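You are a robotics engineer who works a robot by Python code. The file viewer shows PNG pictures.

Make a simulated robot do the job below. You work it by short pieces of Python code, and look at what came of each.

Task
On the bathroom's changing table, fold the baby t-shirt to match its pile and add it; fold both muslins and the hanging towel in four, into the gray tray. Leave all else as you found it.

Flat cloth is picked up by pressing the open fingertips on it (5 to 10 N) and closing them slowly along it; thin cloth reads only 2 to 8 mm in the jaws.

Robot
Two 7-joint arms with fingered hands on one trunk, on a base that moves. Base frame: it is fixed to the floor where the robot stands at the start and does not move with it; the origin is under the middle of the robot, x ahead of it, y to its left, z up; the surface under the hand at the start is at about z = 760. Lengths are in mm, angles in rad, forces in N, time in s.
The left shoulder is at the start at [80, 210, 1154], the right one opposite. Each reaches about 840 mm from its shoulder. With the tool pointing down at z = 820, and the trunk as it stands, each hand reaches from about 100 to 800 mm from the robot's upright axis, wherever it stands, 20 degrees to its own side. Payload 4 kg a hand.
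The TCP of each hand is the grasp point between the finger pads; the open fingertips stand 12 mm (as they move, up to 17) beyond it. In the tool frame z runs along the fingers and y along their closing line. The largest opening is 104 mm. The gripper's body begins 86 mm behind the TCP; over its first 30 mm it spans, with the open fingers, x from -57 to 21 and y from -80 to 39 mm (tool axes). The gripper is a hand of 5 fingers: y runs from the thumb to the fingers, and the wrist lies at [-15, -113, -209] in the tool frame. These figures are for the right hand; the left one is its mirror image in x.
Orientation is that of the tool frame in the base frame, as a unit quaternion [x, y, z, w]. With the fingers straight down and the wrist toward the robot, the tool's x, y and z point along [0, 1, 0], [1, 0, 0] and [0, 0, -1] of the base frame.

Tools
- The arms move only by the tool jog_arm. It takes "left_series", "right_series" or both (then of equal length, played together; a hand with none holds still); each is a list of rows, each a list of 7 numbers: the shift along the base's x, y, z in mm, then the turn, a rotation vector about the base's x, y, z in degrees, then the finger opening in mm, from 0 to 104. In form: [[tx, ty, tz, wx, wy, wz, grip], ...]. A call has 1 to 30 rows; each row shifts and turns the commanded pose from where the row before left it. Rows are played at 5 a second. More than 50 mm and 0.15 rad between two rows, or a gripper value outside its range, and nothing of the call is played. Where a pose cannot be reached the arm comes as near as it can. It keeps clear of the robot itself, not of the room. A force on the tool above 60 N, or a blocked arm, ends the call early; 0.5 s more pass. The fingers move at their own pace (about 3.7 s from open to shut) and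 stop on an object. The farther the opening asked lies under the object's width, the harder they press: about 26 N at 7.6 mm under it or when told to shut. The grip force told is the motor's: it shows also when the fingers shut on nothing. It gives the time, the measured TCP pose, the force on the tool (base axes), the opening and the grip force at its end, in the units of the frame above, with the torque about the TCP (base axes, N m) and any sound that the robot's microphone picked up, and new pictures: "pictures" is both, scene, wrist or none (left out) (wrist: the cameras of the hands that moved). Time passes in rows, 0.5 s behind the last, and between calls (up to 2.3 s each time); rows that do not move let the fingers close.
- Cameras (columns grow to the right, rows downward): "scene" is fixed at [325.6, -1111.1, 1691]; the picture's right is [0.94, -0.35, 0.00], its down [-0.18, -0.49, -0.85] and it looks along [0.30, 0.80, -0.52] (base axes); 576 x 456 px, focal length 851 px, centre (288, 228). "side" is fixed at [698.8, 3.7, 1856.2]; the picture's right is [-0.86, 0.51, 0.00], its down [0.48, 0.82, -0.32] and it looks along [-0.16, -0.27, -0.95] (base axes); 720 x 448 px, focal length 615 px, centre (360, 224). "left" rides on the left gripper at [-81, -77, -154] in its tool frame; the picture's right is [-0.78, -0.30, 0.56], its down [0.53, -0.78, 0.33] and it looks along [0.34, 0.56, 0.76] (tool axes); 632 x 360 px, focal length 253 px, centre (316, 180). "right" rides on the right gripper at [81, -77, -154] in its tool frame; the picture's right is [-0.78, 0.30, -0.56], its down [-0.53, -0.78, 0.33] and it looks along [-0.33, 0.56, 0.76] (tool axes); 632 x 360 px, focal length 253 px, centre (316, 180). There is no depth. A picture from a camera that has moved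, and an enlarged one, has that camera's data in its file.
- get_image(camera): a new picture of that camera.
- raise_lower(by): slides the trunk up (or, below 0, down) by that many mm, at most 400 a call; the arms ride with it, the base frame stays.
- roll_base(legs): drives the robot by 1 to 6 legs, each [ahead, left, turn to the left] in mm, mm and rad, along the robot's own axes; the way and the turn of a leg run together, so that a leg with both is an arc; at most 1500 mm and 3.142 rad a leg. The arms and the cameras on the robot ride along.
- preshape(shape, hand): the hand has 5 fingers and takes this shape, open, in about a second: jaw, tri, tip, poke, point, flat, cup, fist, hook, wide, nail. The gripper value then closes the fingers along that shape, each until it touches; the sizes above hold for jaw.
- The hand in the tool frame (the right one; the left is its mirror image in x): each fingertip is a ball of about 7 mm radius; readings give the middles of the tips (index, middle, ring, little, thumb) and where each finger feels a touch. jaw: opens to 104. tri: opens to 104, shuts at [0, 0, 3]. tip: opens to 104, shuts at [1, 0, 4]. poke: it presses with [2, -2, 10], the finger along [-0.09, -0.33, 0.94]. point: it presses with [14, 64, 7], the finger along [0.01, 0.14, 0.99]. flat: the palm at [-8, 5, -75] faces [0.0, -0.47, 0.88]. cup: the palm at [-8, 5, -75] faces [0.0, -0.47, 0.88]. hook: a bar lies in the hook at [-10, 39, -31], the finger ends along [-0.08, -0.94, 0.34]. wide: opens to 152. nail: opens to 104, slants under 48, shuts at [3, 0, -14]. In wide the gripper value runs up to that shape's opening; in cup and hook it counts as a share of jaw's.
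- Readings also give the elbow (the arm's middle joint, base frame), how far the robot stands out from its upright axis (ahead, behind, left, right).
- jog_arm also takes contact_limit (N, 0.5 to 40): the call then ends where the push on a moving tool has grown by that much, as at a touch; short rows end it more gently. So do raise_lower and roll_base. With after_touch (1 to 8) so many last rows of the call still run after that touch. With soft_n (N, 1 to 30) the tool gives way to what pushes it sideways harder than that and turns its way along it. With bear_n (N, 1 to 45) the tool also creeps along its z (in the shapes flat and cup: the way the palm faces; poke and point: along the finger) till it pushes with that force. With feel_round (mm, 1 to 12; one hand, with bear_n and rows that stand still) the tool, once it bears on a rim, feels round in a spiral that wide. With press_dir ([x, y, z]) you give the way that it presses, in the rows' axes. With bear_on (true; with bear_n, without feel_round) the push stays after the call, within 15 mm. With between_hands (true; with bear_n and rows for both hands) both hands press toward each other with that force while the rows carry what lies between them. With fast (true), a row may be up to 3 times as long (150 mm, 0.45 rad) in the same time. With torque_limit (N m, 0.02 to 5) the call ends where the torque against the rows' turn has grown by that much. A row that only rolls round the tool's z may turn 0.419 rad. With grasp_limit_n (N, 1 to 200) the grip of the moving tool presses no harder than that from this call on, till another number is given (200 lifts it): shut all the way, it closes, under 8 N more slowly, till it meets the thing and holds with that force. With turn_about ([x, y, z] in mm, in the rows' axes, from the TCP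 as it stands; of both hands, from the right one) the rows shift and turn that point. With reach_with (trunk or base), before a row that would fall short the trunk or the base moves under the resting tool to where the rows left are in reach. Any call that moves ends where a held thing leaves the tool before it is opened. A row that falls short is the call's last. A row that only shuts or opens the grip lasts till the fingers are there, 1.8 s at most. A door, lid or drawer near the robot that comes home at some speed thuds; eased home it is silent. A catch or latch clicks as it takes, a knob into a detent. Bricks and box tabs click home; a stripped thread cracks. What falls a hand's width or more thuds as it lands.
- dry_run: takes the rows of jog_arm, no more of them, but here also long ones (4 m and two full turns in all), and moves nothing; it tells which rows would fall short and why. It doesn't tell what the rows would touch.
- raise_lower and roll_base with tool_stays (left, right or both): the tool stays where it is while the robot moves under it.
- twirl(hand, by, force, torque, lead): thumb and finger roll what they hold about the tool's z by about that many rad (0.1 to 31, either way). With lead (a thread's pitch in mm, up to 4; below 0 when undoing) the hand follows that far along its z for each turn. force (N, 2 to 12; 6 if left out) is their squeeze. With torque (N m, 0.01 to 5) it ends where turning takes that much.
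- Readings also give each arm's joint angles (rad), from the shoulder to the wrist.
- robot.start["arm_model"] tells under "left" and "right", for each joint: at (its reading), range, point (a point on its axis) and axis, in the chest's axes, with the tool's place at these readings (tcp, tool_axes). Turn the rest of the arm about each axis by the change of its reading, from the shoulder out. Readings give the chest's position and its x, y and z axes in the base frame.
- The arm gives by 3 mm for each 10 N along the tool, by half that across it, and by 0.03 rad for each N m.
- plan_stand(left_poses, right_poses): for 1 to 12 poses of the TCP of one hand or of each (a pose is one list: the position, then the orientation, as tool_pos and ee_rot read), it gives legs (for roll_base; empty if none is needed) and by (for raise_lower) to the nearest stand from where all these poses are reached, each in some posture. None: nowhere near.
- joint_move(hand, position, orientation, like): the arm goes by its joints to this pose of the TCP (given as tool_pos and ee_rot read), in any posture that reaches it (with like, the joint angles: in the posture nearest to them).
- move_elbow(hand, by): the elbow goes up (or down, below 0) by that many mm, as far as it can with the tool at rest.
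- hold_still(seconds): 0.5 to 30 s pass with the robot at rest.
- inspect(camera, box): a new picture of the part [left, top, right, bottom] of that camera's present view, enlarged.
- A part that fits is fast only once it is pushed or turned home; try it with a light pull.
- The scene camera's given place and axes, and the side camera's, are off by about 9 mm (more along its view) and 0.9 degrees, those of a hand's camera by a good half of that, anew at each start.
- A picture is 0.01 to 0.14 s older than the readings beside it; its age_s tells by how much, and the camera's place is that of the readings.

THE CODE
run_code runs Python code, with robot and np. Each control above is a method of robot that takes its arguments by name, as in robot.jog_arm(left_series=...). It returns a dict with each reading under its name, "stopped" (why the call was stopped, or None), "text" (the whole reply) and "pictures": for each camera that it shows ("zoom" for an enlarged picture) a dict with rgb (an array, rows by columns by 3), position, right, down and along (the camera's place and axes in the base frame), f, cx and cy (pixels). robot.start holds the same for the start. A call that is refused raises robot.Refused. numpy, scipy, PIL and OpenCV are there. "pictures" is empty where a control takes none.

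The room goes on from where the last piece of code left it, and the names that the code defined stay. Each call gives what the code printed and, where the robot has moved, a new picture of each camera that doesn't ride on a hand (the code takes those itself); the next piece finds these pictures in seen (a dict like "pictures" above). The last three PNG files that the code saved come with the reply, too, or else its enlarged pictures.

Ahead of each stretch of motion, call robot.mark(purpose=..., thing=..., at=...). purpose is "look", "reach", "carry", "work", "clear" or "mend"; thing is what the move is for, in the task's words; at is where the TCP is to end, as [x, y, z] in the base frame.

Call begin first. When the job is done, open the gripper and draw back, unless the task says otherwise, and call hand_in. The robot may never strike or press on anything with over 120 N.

Request:
begin()

```text
The code runs in /workdir/runs/start0.
t: 0.0
left_tool_pos: [482.3, 61.2, 1221.0]
left_ee_rot: [0.707, 0.707, -0.001, -0.001]
left_force: [0.0, 0.0, 0.0]
left_torque: [0.0, 0.0, 0.0]
left_gripper_width: 103.7
left_gripper_force: 0.1
left_shape: jaw
left_fingertips: [[-6.8, 57.8, 2.4], [10.4, 58.5, 3.1], [27.7, 60.2, -0.2], [42.7, 56.8, -19.6], [-0.2, -59.0, 2.0]]
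left_joint angles: [-0.925, 1.703, 0.557, 1.466, -1.23, -2.014, -0.365]
left_elbow: [252.0, -36.0, 1177.0]
right_tool_pos: [503.8, -295.8, 1190.5]
right_ee_rot: [0.707, 0.707, 0.0, -0.001]
right_force: [0.0, 0.0, 0.0]
right_torque: [0.0, 0.0, 0.0]
right_gripper_width: 103.7
right_gripper_force: 0.1
right_shape: jaw
right_fingertips: [[6.0, 57.8, 3.0], [-11.4, 59.0, 4.3], [-28.3, 58.2, -0.4], [-43.5, 56.8, -19.4], [-0.6, -59.0, 1.5]]
right_joint angles: [0.974, 1.749, -0.785, 1.524, 1.36, -1.81, 0.496]
right_elbow: [236.0, -464.0, 1193.0]
trunk travel left (down, up): [-529.0, 311.0]
robot x, y, heading: [-2.1, -0.2, 0.005]
stands out: [580.0, 270.0, 300.0, 540.0]
chest position: [3.0, -1.7, 1154.1]
chest axes: [[1.0, 0.0001, -0.0026], [0.0, 1.0, 0.0015], [0.0026, -0.0015, 1.0]]
at 0 s; pictures: scene, side
```

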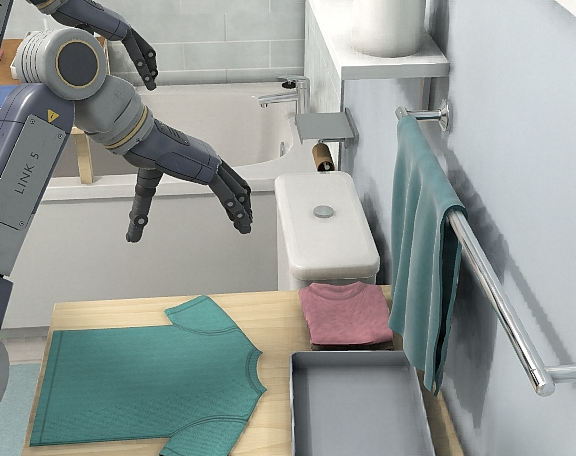

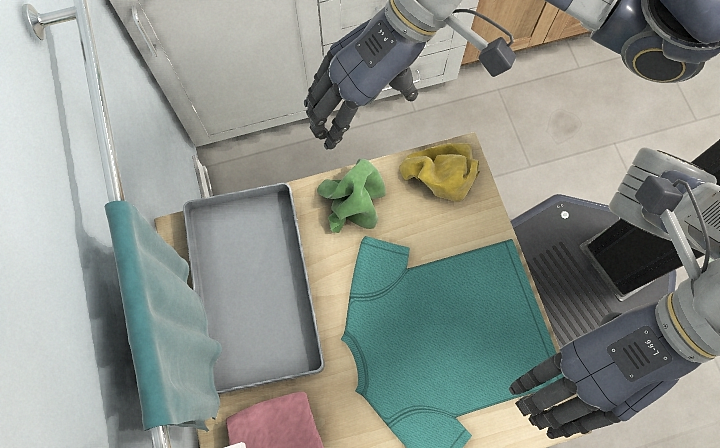

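```python
from PIL import Image
import json
print(robot.start.keys())
for k,v in robot.start.items():
    if k not in('pictures',): print(k, v if len(str(v))<3000 else str(v)[:3000])
P={}
for c in ['left','right','scene','side']:
    r=robot.get_image(camera=c)
    for k,p in r['pictures'].items():
        P[k]=p
        print(k,{a:b for a,b in p.items() if a!='rgb'})
Image.fromarray(P['left']['rgb']).resize((1264,720),Image.LANCZOS).save('l.png')
Image.fromarray(P['right']['rgb']).resize((1264,720),Image.LANCZOS).save('r.png')
```

```text
dict_keys(['stopped', 'text', 't', 'left_tool_pos', 'left_ee_rot', 'left_force', 'left_torque', 'left_gripper_width', 'left_gripper_force', 'left_shape', 'left_fingertips', 'left_joint angles', 'left_elbow', 'right_tool_pos', 'right_ee_rot', 'right_force', 'right_torque', 'right_gripper_width', 'right_gripper_force', 'right_shape', 'right_fingertips', 'right_joint angles', 'right_elbow', 'trunk travel left (down, up)', 'robot x, y, heading', 'stands out', 'chest position', 'chest axes', 'pictures', 'arm_model'])
stopped None
text t: 0.0
left_tool_pos: [482.3, 61.2, 1221.0]
left_ee_rot: [0.707, 0.707, -0.001, -0.001]
left_force: [0.0, 0.0, 0.0]
left_torque: [0.0, 0.0, 0.0]
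left_gripper_width: 103.7
left_gripper_force: 0.1
left_shape: jaw
left_fingertips: [[-6.8, 57.8, 2.4], [10.4, 58.5, 3.1], [27.7, 60.2, -0.2], [42.7, 56.8, -19.6], [-0.2, -59.0, 2.0]]
left_joint angles: [-0.925, 1.703, 0.557, 1.466, -1.23, -2.014, -0.365]
left_elbow: [252.0, -36.0, 1177.0]
right_tool_pos: [503.8, -295.8, 1190.5]
right_ee_rot: [0.707, 0.707, 0.0, -0.001]
right_force: [0.0, 0.0, 0.0]
right_torque: [0.0, 0.0, 0.0]
right_gripper_width: 103.7
right_gripper_force: 0.1
right_shape: jaw
right_fingertips: [[6.0, 57.8, 3.0], [-11.4, 59.0, 4.3], [-28.3, 58.2, -0.4], [-43.5, 56.8, -19.4], [-0.6, -59.0, 1.5]]
right_joint angles: [0.974, 1.749, -0.785, 1.524, 1.36, -1.81, 0.496]
right_elbow: [236.0, -464.0, 1193.0]
trunk travel left (down, up): [-529.0, 311.0]
robot x, y, heading: [-2.1, -0.2, 0.005]
stands out: [580.0, 270.0, 300.0, 540.0]
chest position: [3.0, -1.7, 1154.1]
chest axes: [[1.0, 0.0001, -0.0026], [0.0, 1.0, 0.0015], [0.0026, -0.0015, 1.0]]
t 0.0
left_tool_pos [482.3, 61.2, 1221.0]
left_ee_rot [0.707, 0.707, -0.001, -0.001]
left_force [0.0, 0.0, 0.0]
left_torque [0.0, 0.0, 0.0]
left_gripper_width 103.7
left_gripper_force 0.1
left_shape jaw
left_fingertips [[-6.8, 57.8, 2.4], [10.4, 58.5, 3.1], [27.7, 60.2, -0.2], [42.7, 56.8, -19.6], [-0.2, -59.0, 2.0]]
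left_joint angles [-0.925, 1.703, 0.557, 1.466, -1.23, -2.014, -0.365]
left_elbow [252.0, -36.0, 1177.0]
right_tool_pos [503.8, -295.8, 1190.5]
right_ee_rot [0.707, 0.707, 0.0, -0.001]
right_force [0.0, 0.0, 0.0]
right_torque [0.0, 0.0, 0.0]
right_gripper_width 103.7
right_gripper_force 0.1
right_shape jaw
right_fingertips [[6.0, 57.8, 3.0], [-11.4, 59.0, 4.3], [-28.3, 58.2, -0.4], [-43.5, 56.8, -19.4], [-0.6, -59.0, 1.5]]
right_joint angles [0.974, 1.749, -0.785, 1.524, 1.36, -1.81, 0.496]
right_elbow [236.0, -464.0, 1193.0]
trunk travel left (down, up) [-529.0, 311.0]
robot x, y, heading [-2.1, -0.2, 0.005]
stands out [580.0, 270.0, 300.0, 540.0]
chest position [3.0, -1.7, 1154.1]
chest axes [[1.0, 0.0001, -0.0026], [0.0, 1.0, 0.0015], [0.0026, -0.0015, 1.0]]
arm_model {'left': {'at': [-0.9245, 1.70327, 0.55728, 1.4666, -1.23133, -2.01341, -0.36512], 'range': [[-1.8675, 1.8675], [-1.15192, 2.16421], [-2.56563, 2.56563], [0.03491, 2.56563], [-2.86234, 2.86234], [-2.00713, 2.00713], [-3.00197, 3.00197]], 'point': [[76.8, 211.8, 70.0], [77.0, 211.7, 0.0], [130.7, 140.5, 12.1], [249.0, -33.8, 23.6], [277.4, 14.0, 104.4], [361.6, 80.3, 278.0], [404.0, 80.2, 222.3]], 'axis': [[-0.0026, 0.0015, 1.0], [-0.7983, -0.6023, -0.0012], [-0.5966, 0.7911, -0.1349], [-0.7209, -0.4545, 0.5231], [-0.4127, -0.3248, -0.851], [0.2848, -0.9334, 0.2182], [-0.6051, 0.0014, 0.7961]], 'slides': [False, False, False, False, False, False, False], 'tcp': [476.0, 64.9, 69.3], 'tool_axes': [[-0.0007, 1.0, -0.0023], [1.0, 0.0007, 0.0042], [0.0042, -0.0023, -1.0]]}, 'right': {'at': [0.97424, 1.74795, -0.78505, 1.52455, 1.35909, -1.80938, 0.49602], 'range': [[-1.8675, 1.8675], [-1.15192, 2.16421], [-2.56563, 2.56563], [0.03491, 2.56563], [-2.86234, 2.86234], [-2.00713, 2.00713], [-3.00197, 3.00197]], 'point':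 [[76.8, -208.2, 70.6], [77.0, -208.3, 0.6], [126.7, -281.5, 16.7], [232.5, -462.5, 40.4], [273.6, -401.3, 105.0], [383.3, -306.8, 248.7], [425.7, -307.0, 193.0]], 'axis': [[0.0026, -0.0015, -1.0], [-0.8272, -0.5618, -0.0013], [0.5526, -0.814, 0.1789], [-0.657, -0.2933, 0.6945], [0.5379, 0.4631, 0.7044], [0.3784, -0.8793, 0.2892], [0.6049, -0.0016, -0.7963]], 'slides': [False, False, False, False, False, False, False], 'tcp': [497.6, -292.2, 39.9], 'tool_axes': [[0.0007, 1.0, -0.0014], [1.0, -0.0007, 0.0039], [0.0039, -0.0014, -1.0]]}}
left {'position': array([ 405.8,  -20.6, 1375.1]), 'right': array([-0.2971, -0.775 , -0.5578]), 'down': array([-0.7783,  0.535 , -0.3288]), 'along': array([ 0.5533,  0.3365, -0.7621]), 'f': 252.9, 'cx': 316.0, 'cy': 180.0, 'age_s': 0.036}
right {'position': array([ 427.1, -213.4, 1345.4]), 'right': array([ 0.2974, -0.7781,  0.5533]), 'down': array([-0.7782, -0.5333, -0.3317]), 'along': array([ 0.5531, -0.332 , -0.7641]), 'f': 252.9, 'cx': 316.0, 'cy': 180.0, 'age_s': 0.038}
scene {'position': array([  325.6, -1111.1,  1691. ]), 'right': array([ 0.9379, -0.3468,  0.    ]), 'down': array([-0.1814, -0.4907, -0.8522]), 'along': array([ 0.2955,  0.7993, -0.5232]), 'f': 850.9, 'cx': 288.0, 'cy': 228.0, 'age_s': 0.042}
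side {'position': array([ 698.8,    3.7, 1856.2]), 'right': array([-0.86  ,  0.5103,  0.    ]), 'down': array([ 0.4843,  0.8162, -0.315 ]), 'along': array([-0.1608, -0.2709, -0.9491]), 'f': 615.4, 'cx': 360.0, 'cy': 224.0, 'age_s': 0.034}
at 0 s; pictures: l.png, r.png
```

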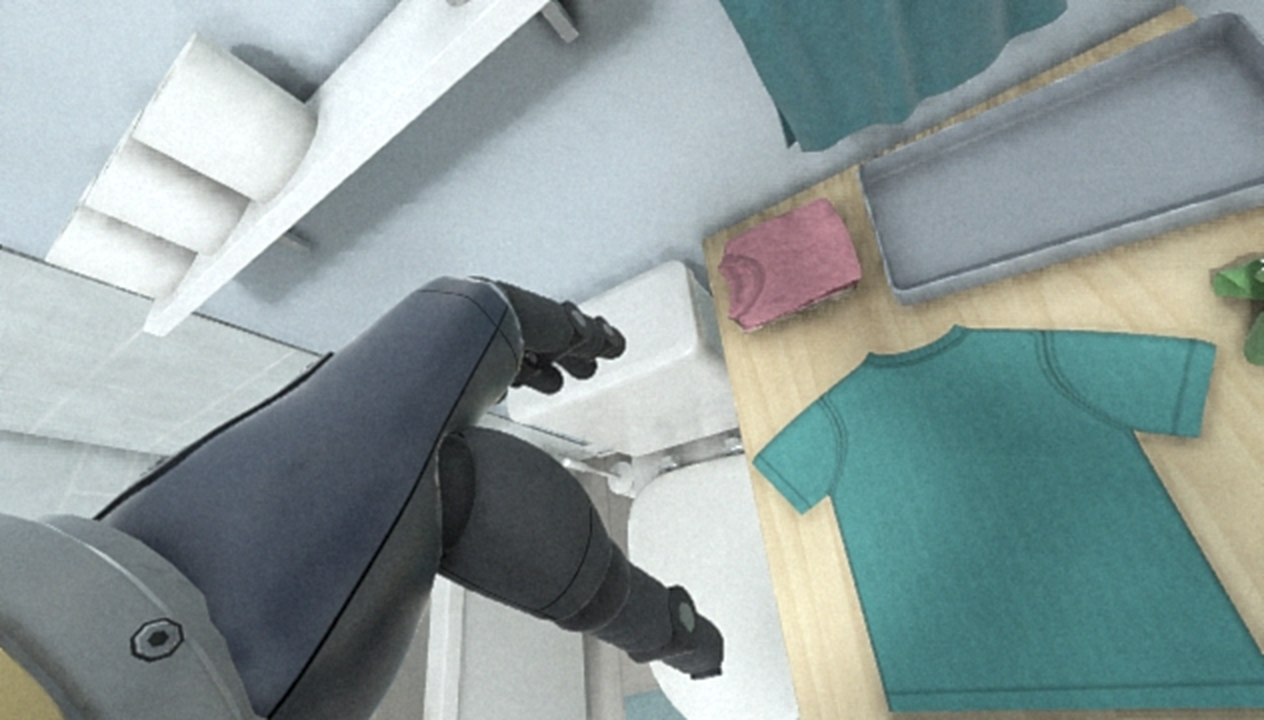

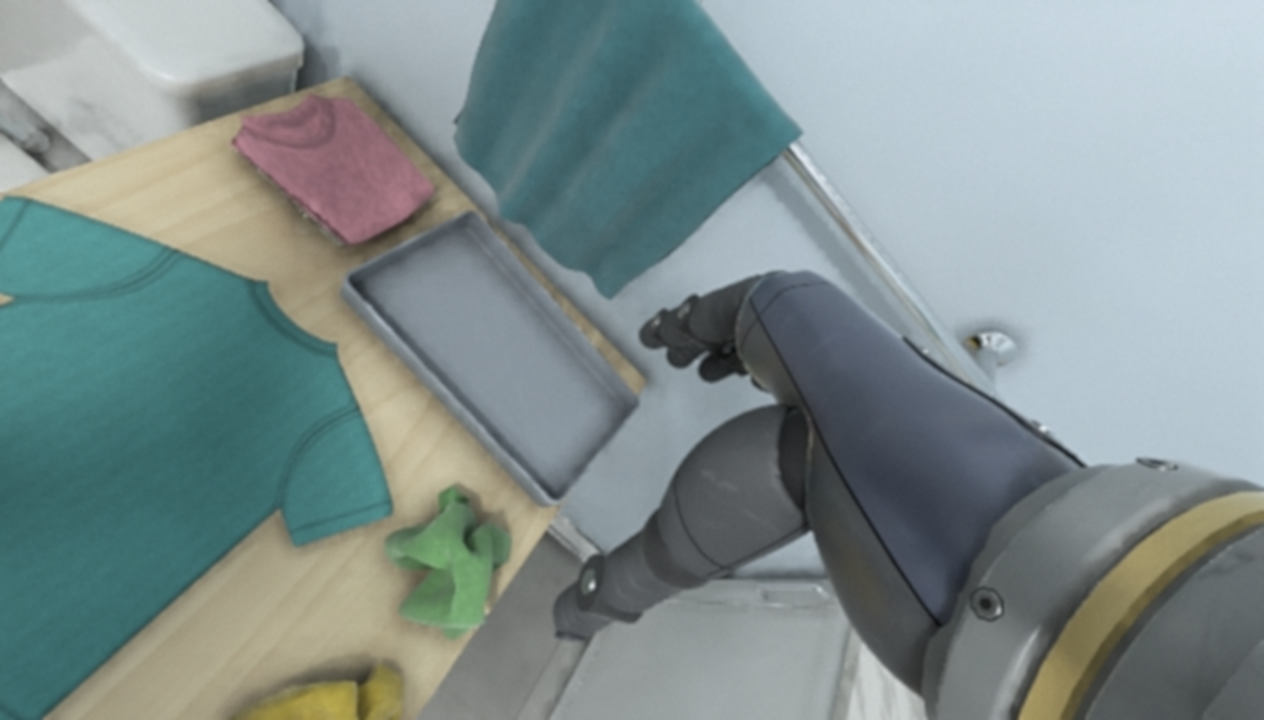

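```python
import cv2
from scipy.spatial.transform import Rotation as R
def ray(p,u,v):
    d=p['along']+p['right']*(u-p['cx'])/p['f']+p['down']*(v-p['cy'])/p['f']
    return d/np.linalg.norm(d)
def onz(p,u,v,z=760):
    d=ray(p,u,v); o=np.array(p['position']); return o+d*(z-o[2])/d[2]
def proj(p,X):
    d=np.array(X,float)-p['position']; a=d@p['along']
    return np.stack([p['cx']+p['f']*(d@p['right'])/a,p['cy']+p['f']*(d@p['down'])/a],-1)
def tri(obs):
    A=np.zeros((3,3));b=np.zeros(3)
    for p,u,v in obs:
        d=ray(p,u,v);M=np.eye(3)-np.outer(d,d);A+=M;b+=M@p['position']
    X=np.linalg.solve(A,b)
    return X,[np.round(proj(p,X)-[u,v],1) for p,u,v in obs]
def ortho(p,z=760,xr=(200,1000),yr=(-620,320),s=1.2,grid=True):
    # picture: up = +x, left = +y
    H=int((xr[1]-xr[0])*s);W=int((yr[1]-yr[0])*s)
    xs=xr[1]-np.arange(H)/s; ys=yr[1]-np.arange(W)/s
    X,Y=np.meshgrid(xs,ys,indexing='ij')
    pts=np.stack([X,Y,np.full_like(X,z)],-1)
    uv=proj(p,pts).astype(np.float32)
    im=cv2.remap(p['rgb'],uv[...,0]-0.5,uv[...,1]-0.5,cv2.INTER_CUBIC)
    im=np.ascontiguousarray(im)
    if grid:
        ov=im.copy()
        for x in range(int(np.ceil(xr[0]/50))*50,xr[1]+1,50):
            r=int((xr[1]-x)*s); cv2.line(ov,(0,r),(W,r),(255,255,255) if x%100 else (255,0,0),1)
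        for y in range(int(np.ceil(yr[0]/50))*50,yr[1]+1,50):
            c=int((yr[1]-y)*s); cv2.line(ov,(c,0),(c,H),(255,255,255) if y%100 else (255,0,0),1)
        im=cv2.addWeighted(im,0.75,ov,0.25,0)
        for x in range(int(np.ceil(xr[0]/50))*50,xr[1]+1,50):
            r=int((xr[1]-x)*s); cv2.putText(im,str(x),(2,r-2),0,0.4,(255,0,0),1)
        for y in range(int(np.ceil(yr[0]/50))*50,yr[1]+1,50):
            c=int((yr[1]-y)*s); cv2.putText(im,str(y),(c+2,12),0,0.4,(255,0,0),1)
    return im
def save(im,n): Image.fromarray(im).save(n)
def zoom(cam,box):
    return robot.inspect(camera=cam,box=box)['pictures']['zoom']
z1=zoom('scene',[280,260,420,370]); print(z1['rgb'].shape,{a:b for a,b in z1.items() if a!='rgb'})
z2=zoom('right',[100,30,240,135])
z3=zoom('side',[300,120,500,250])
save(z1['rgb'],'a.png');save(z2['rgb'],'b.png');save(z3['rgb'],'c.png')
```

```text
(456, 576, 3) {'position': array([  325.6, -1111.1,  1691. ]), 'right': array([ 0.9379, -0.3468,  0.    ]), 'down': array([-0.1814, -0.4907, -0.8522]), 'along': array([ 0.2955,  0.7993, -0.5232]), 'f': 3500.9, 'cx': 32.9, 'cy': -129.9, 'age_s': 0.042}
at 0 s; pictures: a.png, b.png, c.png
```

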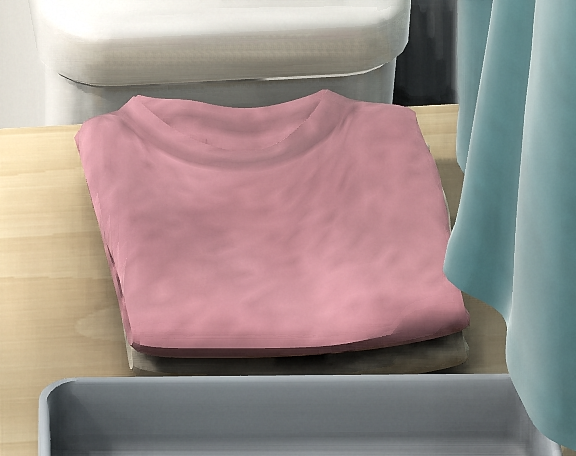

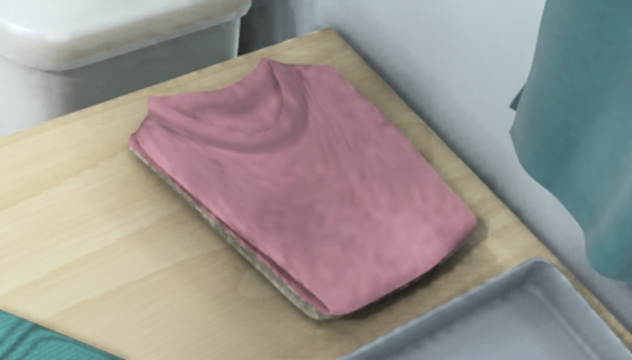

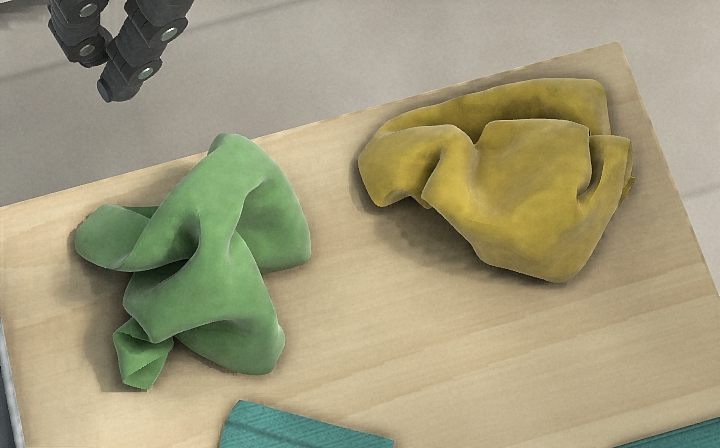

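```python
save(ortho(P['side']),'a.png');save(ortho(P['left']),'b.png');save(ortho(P['right']),'c.png')
```

```text
at 0 s; pictures: a.png, b.png, c.png
```

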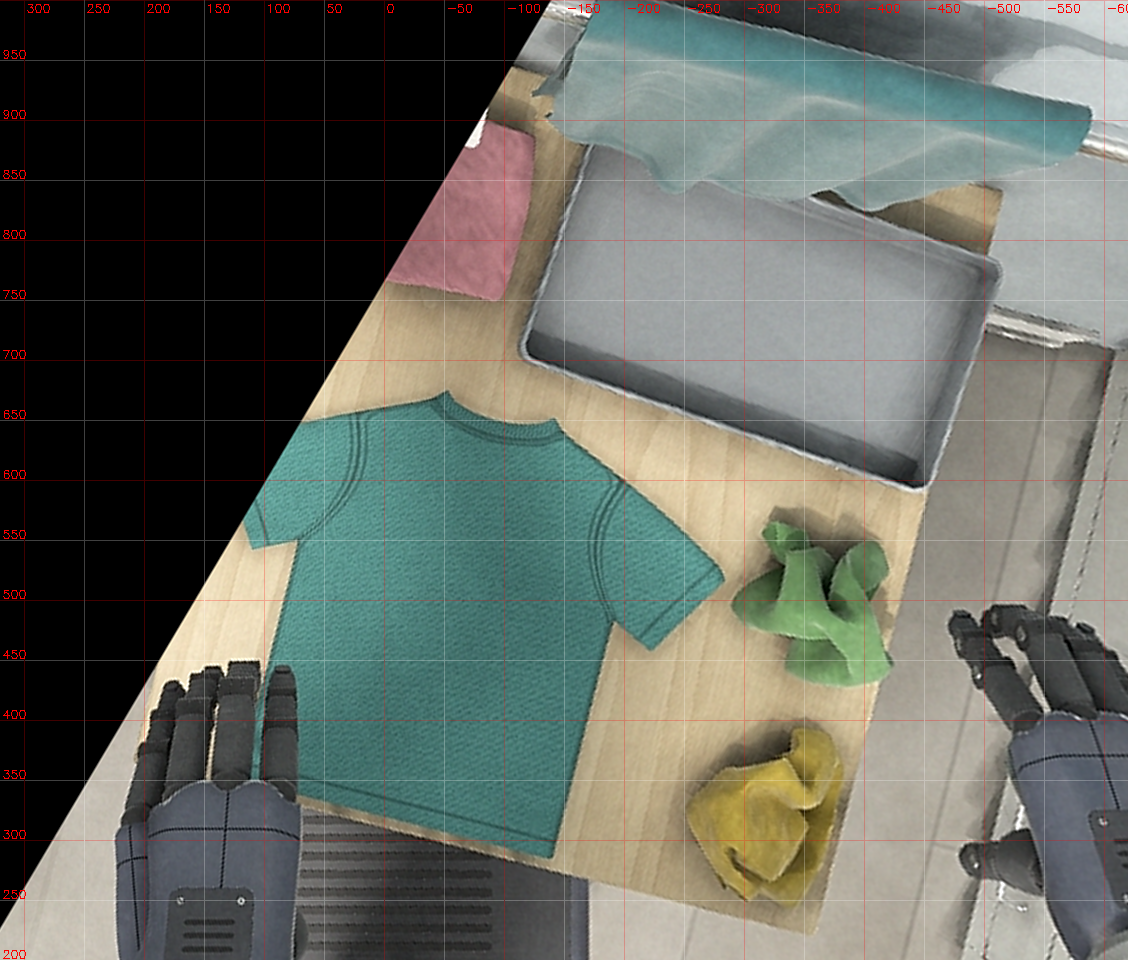

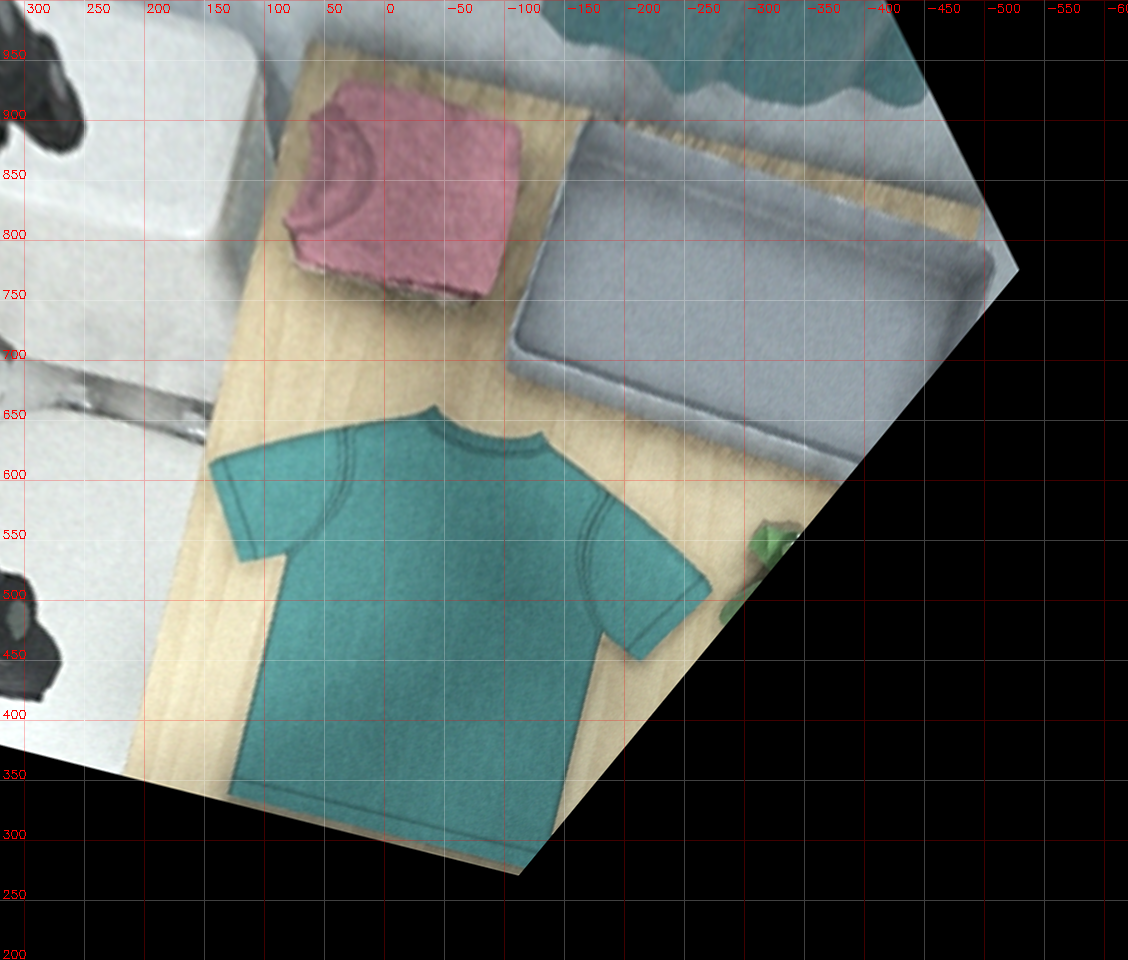

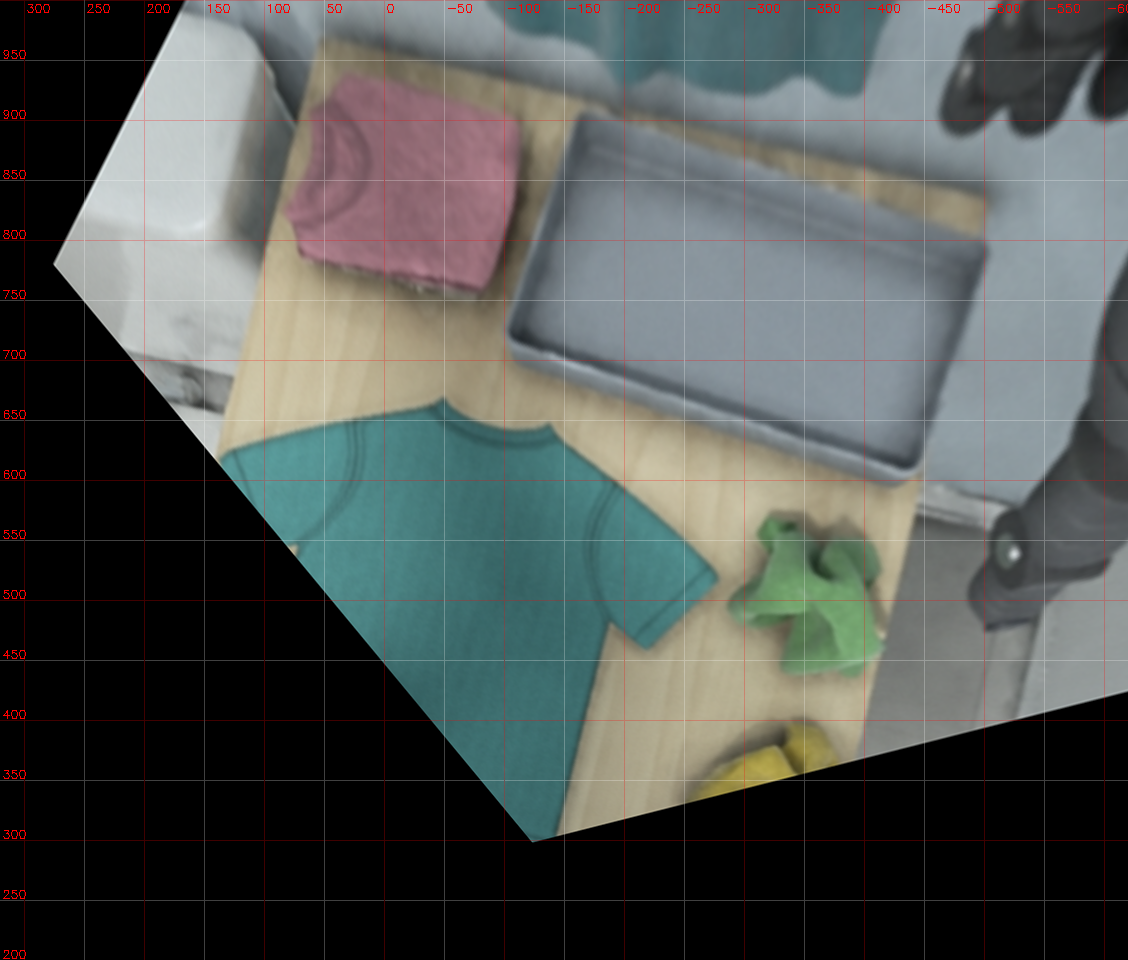

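```python
import time
SZ={'scene':(576,456),'side':(720,448),'left':(632,360),'right':(632,360)}
def hires(cam,n=2):
    W,H=SZ[cam]
    out=np.zeros((H*n,W*n,3),np.uint8);base=None
    for i in range(n):
        for j in range(n):
            box=[W*j/n,H*i/n,W*(j+1)/n,H*(i+1)/n]
            z=zoom(cam,box)
            if base is None: base=dict(z)
            h,w=z['rgb'].shape[:2]
            assert (w,h)==(W,H),(w,h)
            out[i*H:(i+1)*H,j*W:(j+1)*W]=z['rgb']
    base['rgb']=out
    return base
t0=time.time()
HP={c:hires(c,2) for c in SZ}
print(time.time()-t0)
for c in HP: print(c,HP[c]['f'],HP[c]['cx'],HP[c]['cy'])
save(HP['scene']['rgb'],'a.png');save(HP['side']['rgb'],'b.png');save(HP['right']['rgb'],'c.png');save(HP['left']['rgb'],'d.png')
import os; print(os.getcwd())
```

```text
5.241082429885864
scene 1701.8 576.0 456.0
side 1230.9 720.0 448.0
left 505.9 632.0 360.0
right 505.9 632.0 360.0
/workdir/runs/start0
at 0 s; pictures: b.png, c.png, d.png
```

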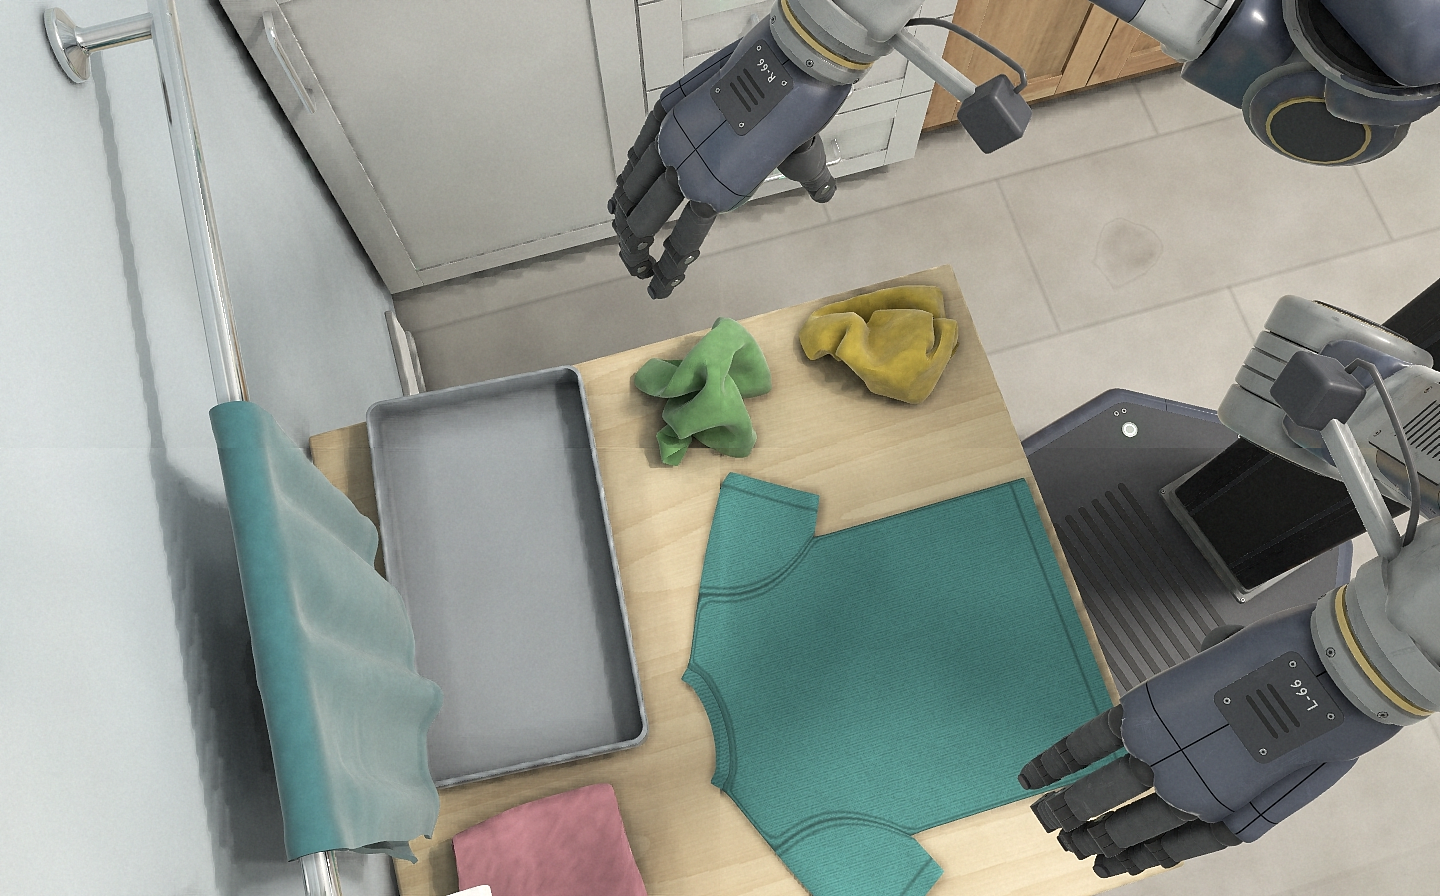

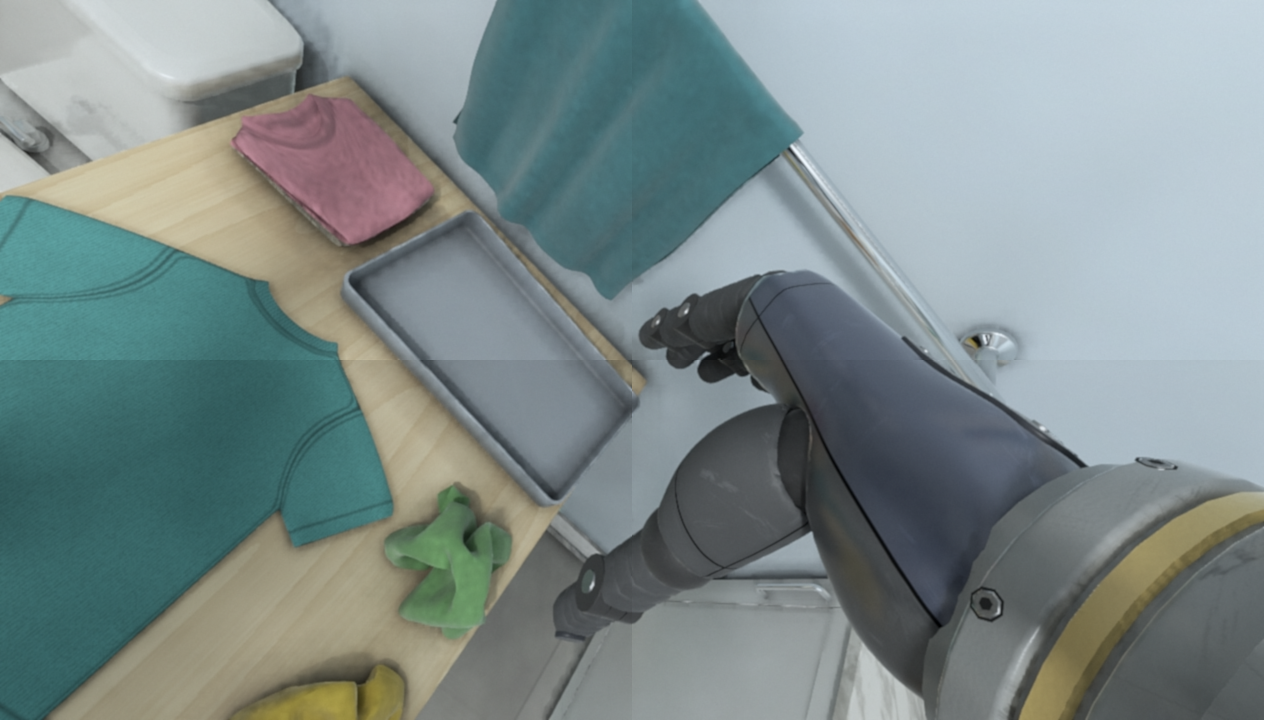

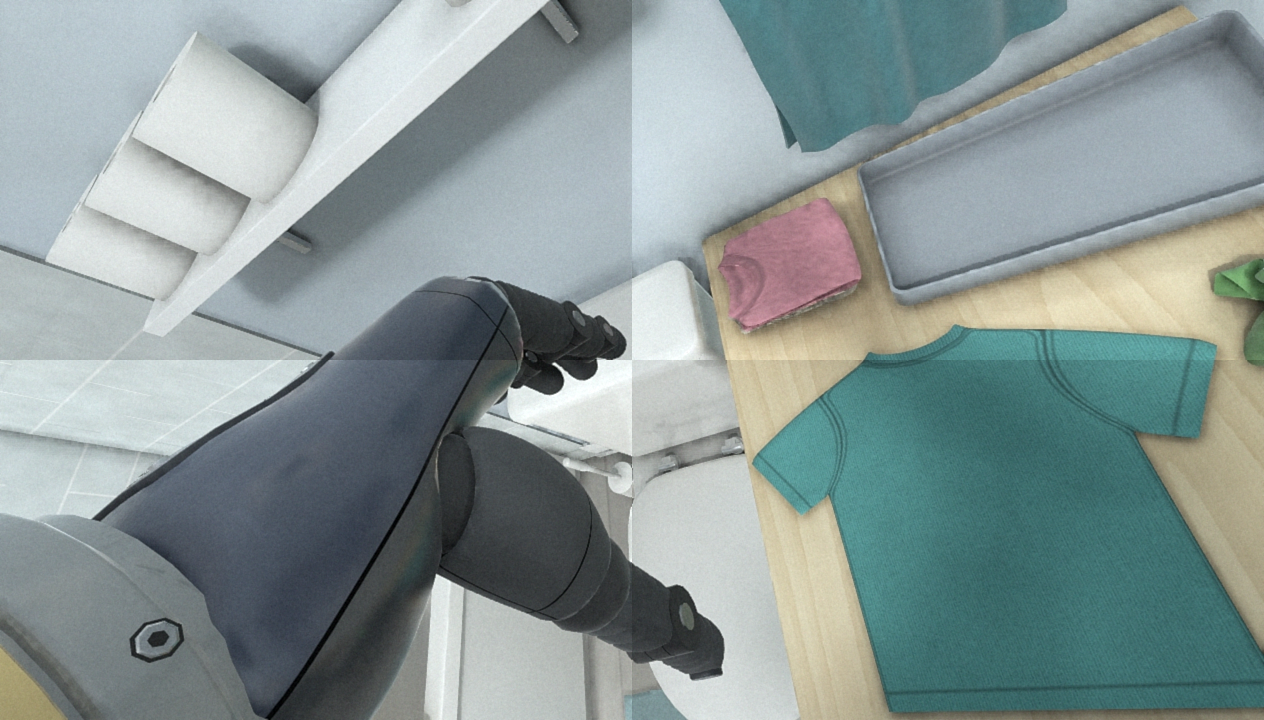

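View /workdir/runs/start0/a.png

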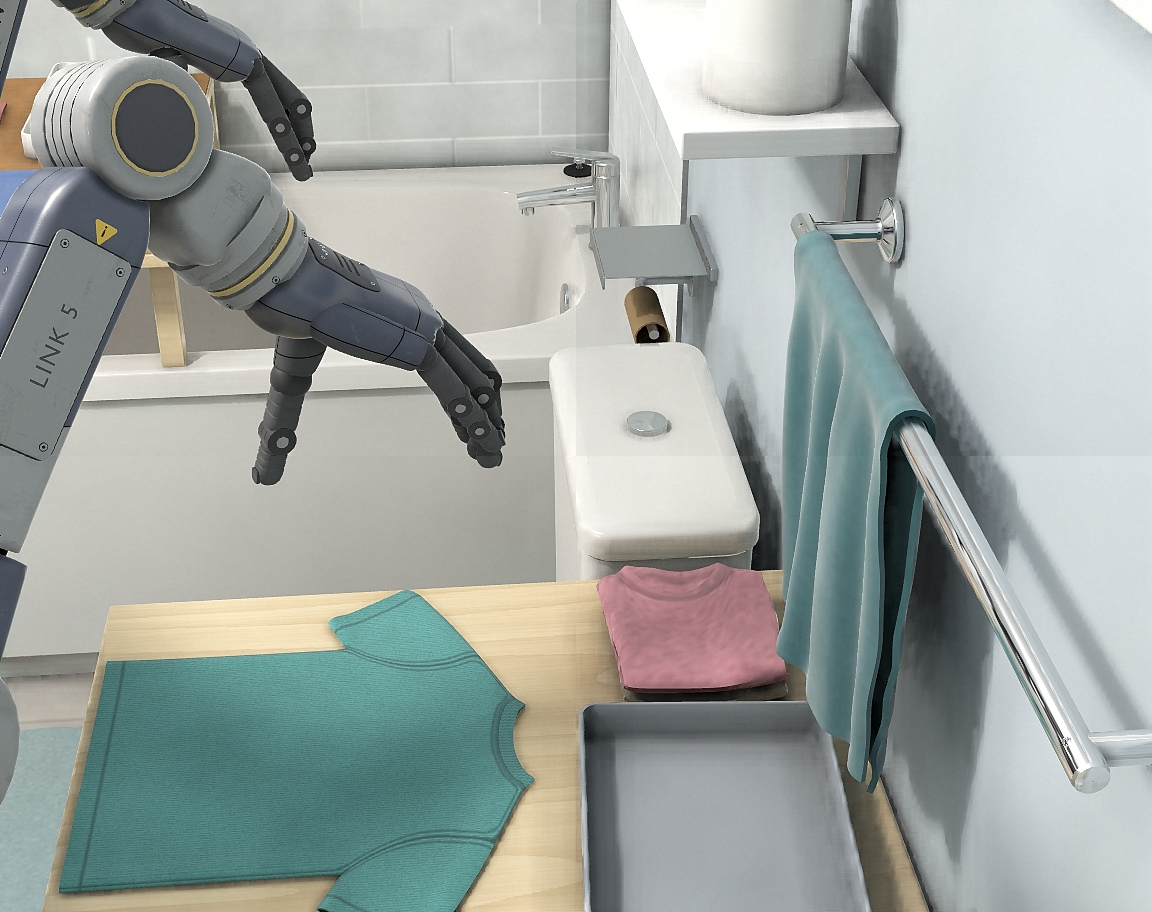

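```python
from scipy.optimize import least_squares
pts={
'neckL':dict(scene=(526,705),side=(712,783),left=(868,352),right=(268,281)),
'neckR':dict(scene=(535,781),side=(682,678),left=(956,324),right=(337,343)),
'slLt':dict(scene=(410,590),left=(752,460)),
'slLb':dict(scene=(328,621),side=(943,872),left=(805,514)),
'pitL':dict(scene=(346,650),side=(914,834),left=(830,496),right=(13,297)),
'hemL':dict(scene=(107,661),left=(890,711)),
'hemR':dict(scene=(59,892),side=(1026,478)),
'pitR':dict(scene=(338,876),side=(816,537),left=(1136,432),right=(281,511)),
'slRb':dict(side=(819,495),left=(1200,437),right=(294,546)),
'slRt':dict(side=(730,472),left=(1217,345),right=(393,515)),
'tFR':dict(side=(310,436),left=(1183,6),right=(648,381)),
'tFL':dict(left=(703,240),right=(347,77)),
}
def toolX(s,h,p):
    return np.array(s[h+'_tool_pos'])+R.from_quat(s[h+'_ee_rot']).apply(p)
S=robot.start
known=[(toolX(S,'right',S['right_fingertips'][4]),dict(scene=(265,473),side=(824,191))),
       (toolX(S,'right',S['right_fingertips'][0]),dict(side=(659,289),right=(652,335))),
       (toolX(S,'left',S['left_fingertips'][0]),dict(side=(1028,778),left=(612,343)))]
for X,o in known:
    print(X,{c:(proj(HP[c],X).round(0),o[c]) for c in o})
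cams=['scene','side','left','right']
def adj(p,c6):
    # c6: shift and rotation in camera axes
    M=np.stack([p['right'],p['down'],p['along']],1)
    q=dict(p);q['position']=p['position']+M@c6[:3]
    M2=M@R.from_rotvec(c6[3:]).as_matrix()
    q['right'],q['down'],q['along']=M2.T
    return q
names=list(pts)
X0=np.array([tri([(HP[c],*uv) for c,uv in pts[n].items()])[0] for n in names])
print(X0.round(0))
def res(x):
    cs={c:adj(HP[c],x[6*i:6*i+6]) for i,c in enumerate(cams)}
    zt=x[24];r=[]
    for i,c in enumerate(cams):
        k=1 if i<2 else 0.55
        r+=list(x[6*i:6*i+3]/(np.array([5,5,8])*k))+list(x[6*i+3:6*i+6]/(np.radians(0.55)*k))
    r.append((zt-760)/5)
    for j,n in enumerate(names):
        X=np.r_[x[25+2*j:27+2*j],zt+(0 if n[0]=='t' else 3)]
        for c,uv in pts[n].items(): r+=list((proj(cs[c],X)-uv)/1.5)
    for X,o in known:
        for c,uv in o.items(): r+=list((proj(cs[c],X)-uv)/3)
    return np.array(r)
sol=least_squares(res,np.r_[np.zeros(24),760,X0[:,:2].ravel()],x_scale='jac')
x=sol.x;print(sol.cost,x[24]);CAL={c:x[6*i:6*i+6] for i,c in enumerate(cams)}
for c in cams: print(c,CAL[c][:3].round(1),np.degrees(CAL[c][3:]).round(2))
PT={n:x[25+2*j:27+2*j] for j,n in enumerate(names)}
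for n in PT: print(n,PT[n].round(1))
print(np.round(sol.fun[25:],1))
```

```text
[ 444.79793678 -296.39793678 1189.08260546] {'scene': (array([270., 467.]), (265, 473)), 'side': (array([826., 191.]), (824, 191))}
[ 561.59570491 -289.79570491 1187.42673875] {'side': (array([667., 289.]), (659, 289)), 'right': (array([660., 334.]), (652, 335))}
[ 540.09297949   54.4        1218.43650215] {'side': (array([1044.,  778.]), (1028, 778)), 'left': (array([607., 330.]), (612, 343))}
[[ 672.  -47.  753.]
 [ 649. -137.  753.]
 [ 622.  147.  755.]
 [ 539.  113.  763.]
 [ 545.   77.  757.]
 [ 344.  129.  764.]
 [ 282. -138.  763.]
 [ 478. -188.  756.]
 [ 455. -220.  750.]
 [ 515. -283.  745.]
 [ 842. -517.  741.]
 [ 990.   64.  735.]]
26.599611807589632 757.7770806658904
scene [ 4.9 -6.7  8.2] [-0.2  -0.35 -0.61]
side [ 6.  -3.3 -1.8] [-0.32 -0.15 -0.3 ]
left [-2.3 -3.5 -0.2] [ 0.42  0.08 -0.26]
right [ 2.3  0.1 -7.7] [0.05 0.11 0.15]
neckL [672.1 -46.4]
neckR [ 649.5 -137. ]
slLt [623.1 142. ]
slLb [539.8 115.4]
pitL [545.7  76.9]
hemL [346.7 127. ]
hemR [ 282.1 -135.3]
pitR [ 479.5 -187.7]
slRb [ 456.5 -218.2]
slRt [ 516.2 -279.7]
tFR [ 839.4 -510.3]
tFL [978.1  57.5]
[-0.4 -0.7 -0.3 -0.1  0.9 -0.1 -0.  -0.7 -0.6 -0.8  0.   0.   0.2 -0.2
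  0.8 -0.1  0.7 -0.1  0.3  1.   0.4  2.4  0.4  0.1 -1.6  0.3 -0.8 -0.9
 -0.8  0.4  0.1 -0.7 -0.2  0.8 -0.1  0.5 -0.3 -0.  -0.3  0.1 -0.4  0.3
  0.4  0.1 -0.4 -1.1  0.2 -0.2 -1.3 -0.7  0.2  0.4 -0.6  0.2  0.8  1.
  0.  -0.   0.  -0.2 -0.2  0.   0.6  0.5 -0.1 -1.   0.   0.2  0.6  1.1
  0.7 -0.7  1.3 -0.9 -0.9 -0.3  0.7 -0.6  0.2 -0.2  1.4  0.   0.  -0.3]
at 0 s; pictures: none, as the robot has not moved
```

```python
TH=np.radians(-13.75)
RT=R.from_euler('z',TH)
def B(p): return RT.apply(np.array(p,float))      # table -> base
def T(p): return RT.inv().apply(np.array(p,float)) # base -> table
def cal(p,c):
    q=adj(p,CAL[c]); 
    for k in ('position','right','down','along'): q[k]=T(q[k])
    return q
ZT=758
def pic(c,n=1):
    if n==1: return cal(robot.get_image(camera=c)['pictures'][c],c)
    return cal(hires(c,n),c)
def czoom(c,box): return cal(zoom(c,box),c)
C={c:cal(HP[c],c) for c in cams}
for n in PT: print(n,T(np.r_[PT[n],0])[:2].round(1))
print('tNL',onz(C['scene'],110,605,ZT),'tNR',onz(C['side'],949,265,ZT))
def tr(**o):
    X,e=tri([(C[c],*uv) for c,uv in o.items()]);print(X.round(1),e);return X
print('pile');tr(scene=(623,688),side=(611,784),left=(860,277),right=(345,242))
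tr(scene=(787,672),side=(453,838),left=(826,198),right=(434,189))
tr(scene=(627,566),left=(730,319),right=(242,117))
tr(scene=(718,563),left=(720,262),right=(312,94))
tr(scene=(598,581),left=(745,329),right=(233,141))
tr(scene=(762,572),left=(726,243),right=(350,99))
print('tray');tr(scene=(584,707),side=(645,738),left=(899,291),right=(346,277))
tr(side=(578,369),right=(551,502));tr(side=(368,408),right=(638,403),left=(1232,11));tr(scene=(810,702),left=(862,167),right=(473,212))
print('towel top R');tr(scene=(912,412),side=(228,403),right=(797,138))
print('towel top L');tr(scene=(812,232),side=(312,852))
print('towel front bottom R');tr(scene=(858,781),right=(611,299),left=(1067,12))
print('towel front bottom L');tr(scene=(778,652),left=(803,151),right=(455,138),side=(432,836))
print('bar mount R');tr(side=(68,45),right=(990,346))
save(ortho(C['side'],ZT,(250,1000),(-360,340),1.4),'a.png');save(ortho(C['scene'],ZT,(250,1000),(-360,340),1.4),'b.png')
```

```text
neckL [663.8 114.6]
neckR [663.4  21.3]
slLt [571.5 286. ]
slLb [496.9 240.4]
pitL [511.8 204.4]
hemL [306.6 205.7]
hemR [306.2 -64.3]
pitR [510.4 -68.3]
slRb [ 495.2 -103.4]
slRt [ 567.9 -149. ]
tFR [ 936.7 -296.2]
tFL [936.4 288.3]
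tNL [297.9038887  292.53480256 758.        ] tNR [ 298.5494094  -292.57890637  758.        ]
pile
[744.3  94.4 790.7] [array([ 1. , -2.4]), array([1.4, 1.4]), array([0.7, 2.6]), array([4. , 0.7])]
[881.4  97.8 791.1] [array([-0.7,  0.6]), array([0.2, 0.5]), array([ 0.3, -0.1]), array([ 0.4, -0.5])]
[767.6 265.7 786.6] [array([-1.5,  2. ]), array([-0.7, -1.6]), array([-1.2, -0.5])]
[852.4 258.  793.9] [array([ 0.8, -1.7]), array([1. , 2.4]), array([ 2.1, -0.5])]
[740.5 246.5 786.9] [array([0.3, 0.7]), array([ 1., -0.]), array([-1.4, -1.8])]
[889.8 244.  787.6] [array([-0.3,  1.6]), array([ 0.7, -0.5]), array([-1.3, -1.9])]
tray
[708.   63.4 797.1] [array([ 0.5, -0.3]), array([-1.3, -2.2]), array([-1.6,  0.6]), array([-0.9,  0.6])]
[ 676.9 -271.4  798.7] [array([1.3, 1.9]), array([1.8, 0.6])]
[ 871.9 -294.2  790.8] [array([1.3, 0.3]), array([1.9, 0.2]), array([-2.5,  2. ])]
[889.8  44.8 803.7] [array([ 1.2, -0.8]), array([1.2, 0.6]), array([-0.4, -0.6])]
towel top R
[ 875.9 -148.9 1183.9] [array([-1.3,  4.3]), array([1.7, 2.4]), array([ 3.8, -2.8])]
towel top L
[ 874.8  109.8 1186.5] [array([ 0.7, -0.1]), array([ 1.2, -0.2])]
towel front bottom R
[ 869.7 -153.4  900.5] [array([-0.3,  0.5]), array([-0.5,  0.3]), array([-0.2, -1. ])]
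towel front bottom L
[887.8  95.6 855. ] [array([ 22.1, -39.5]), array([10.1, 12.6]), array([-1.7, 18. ]), array([-4.5,  1.5])]
bar mount R
[ 938.  -430.8 1175.3] [array([0.2, 2. ]), array([1.3, 0.7])]
at 0 s; pictures: a.png, b.png
```

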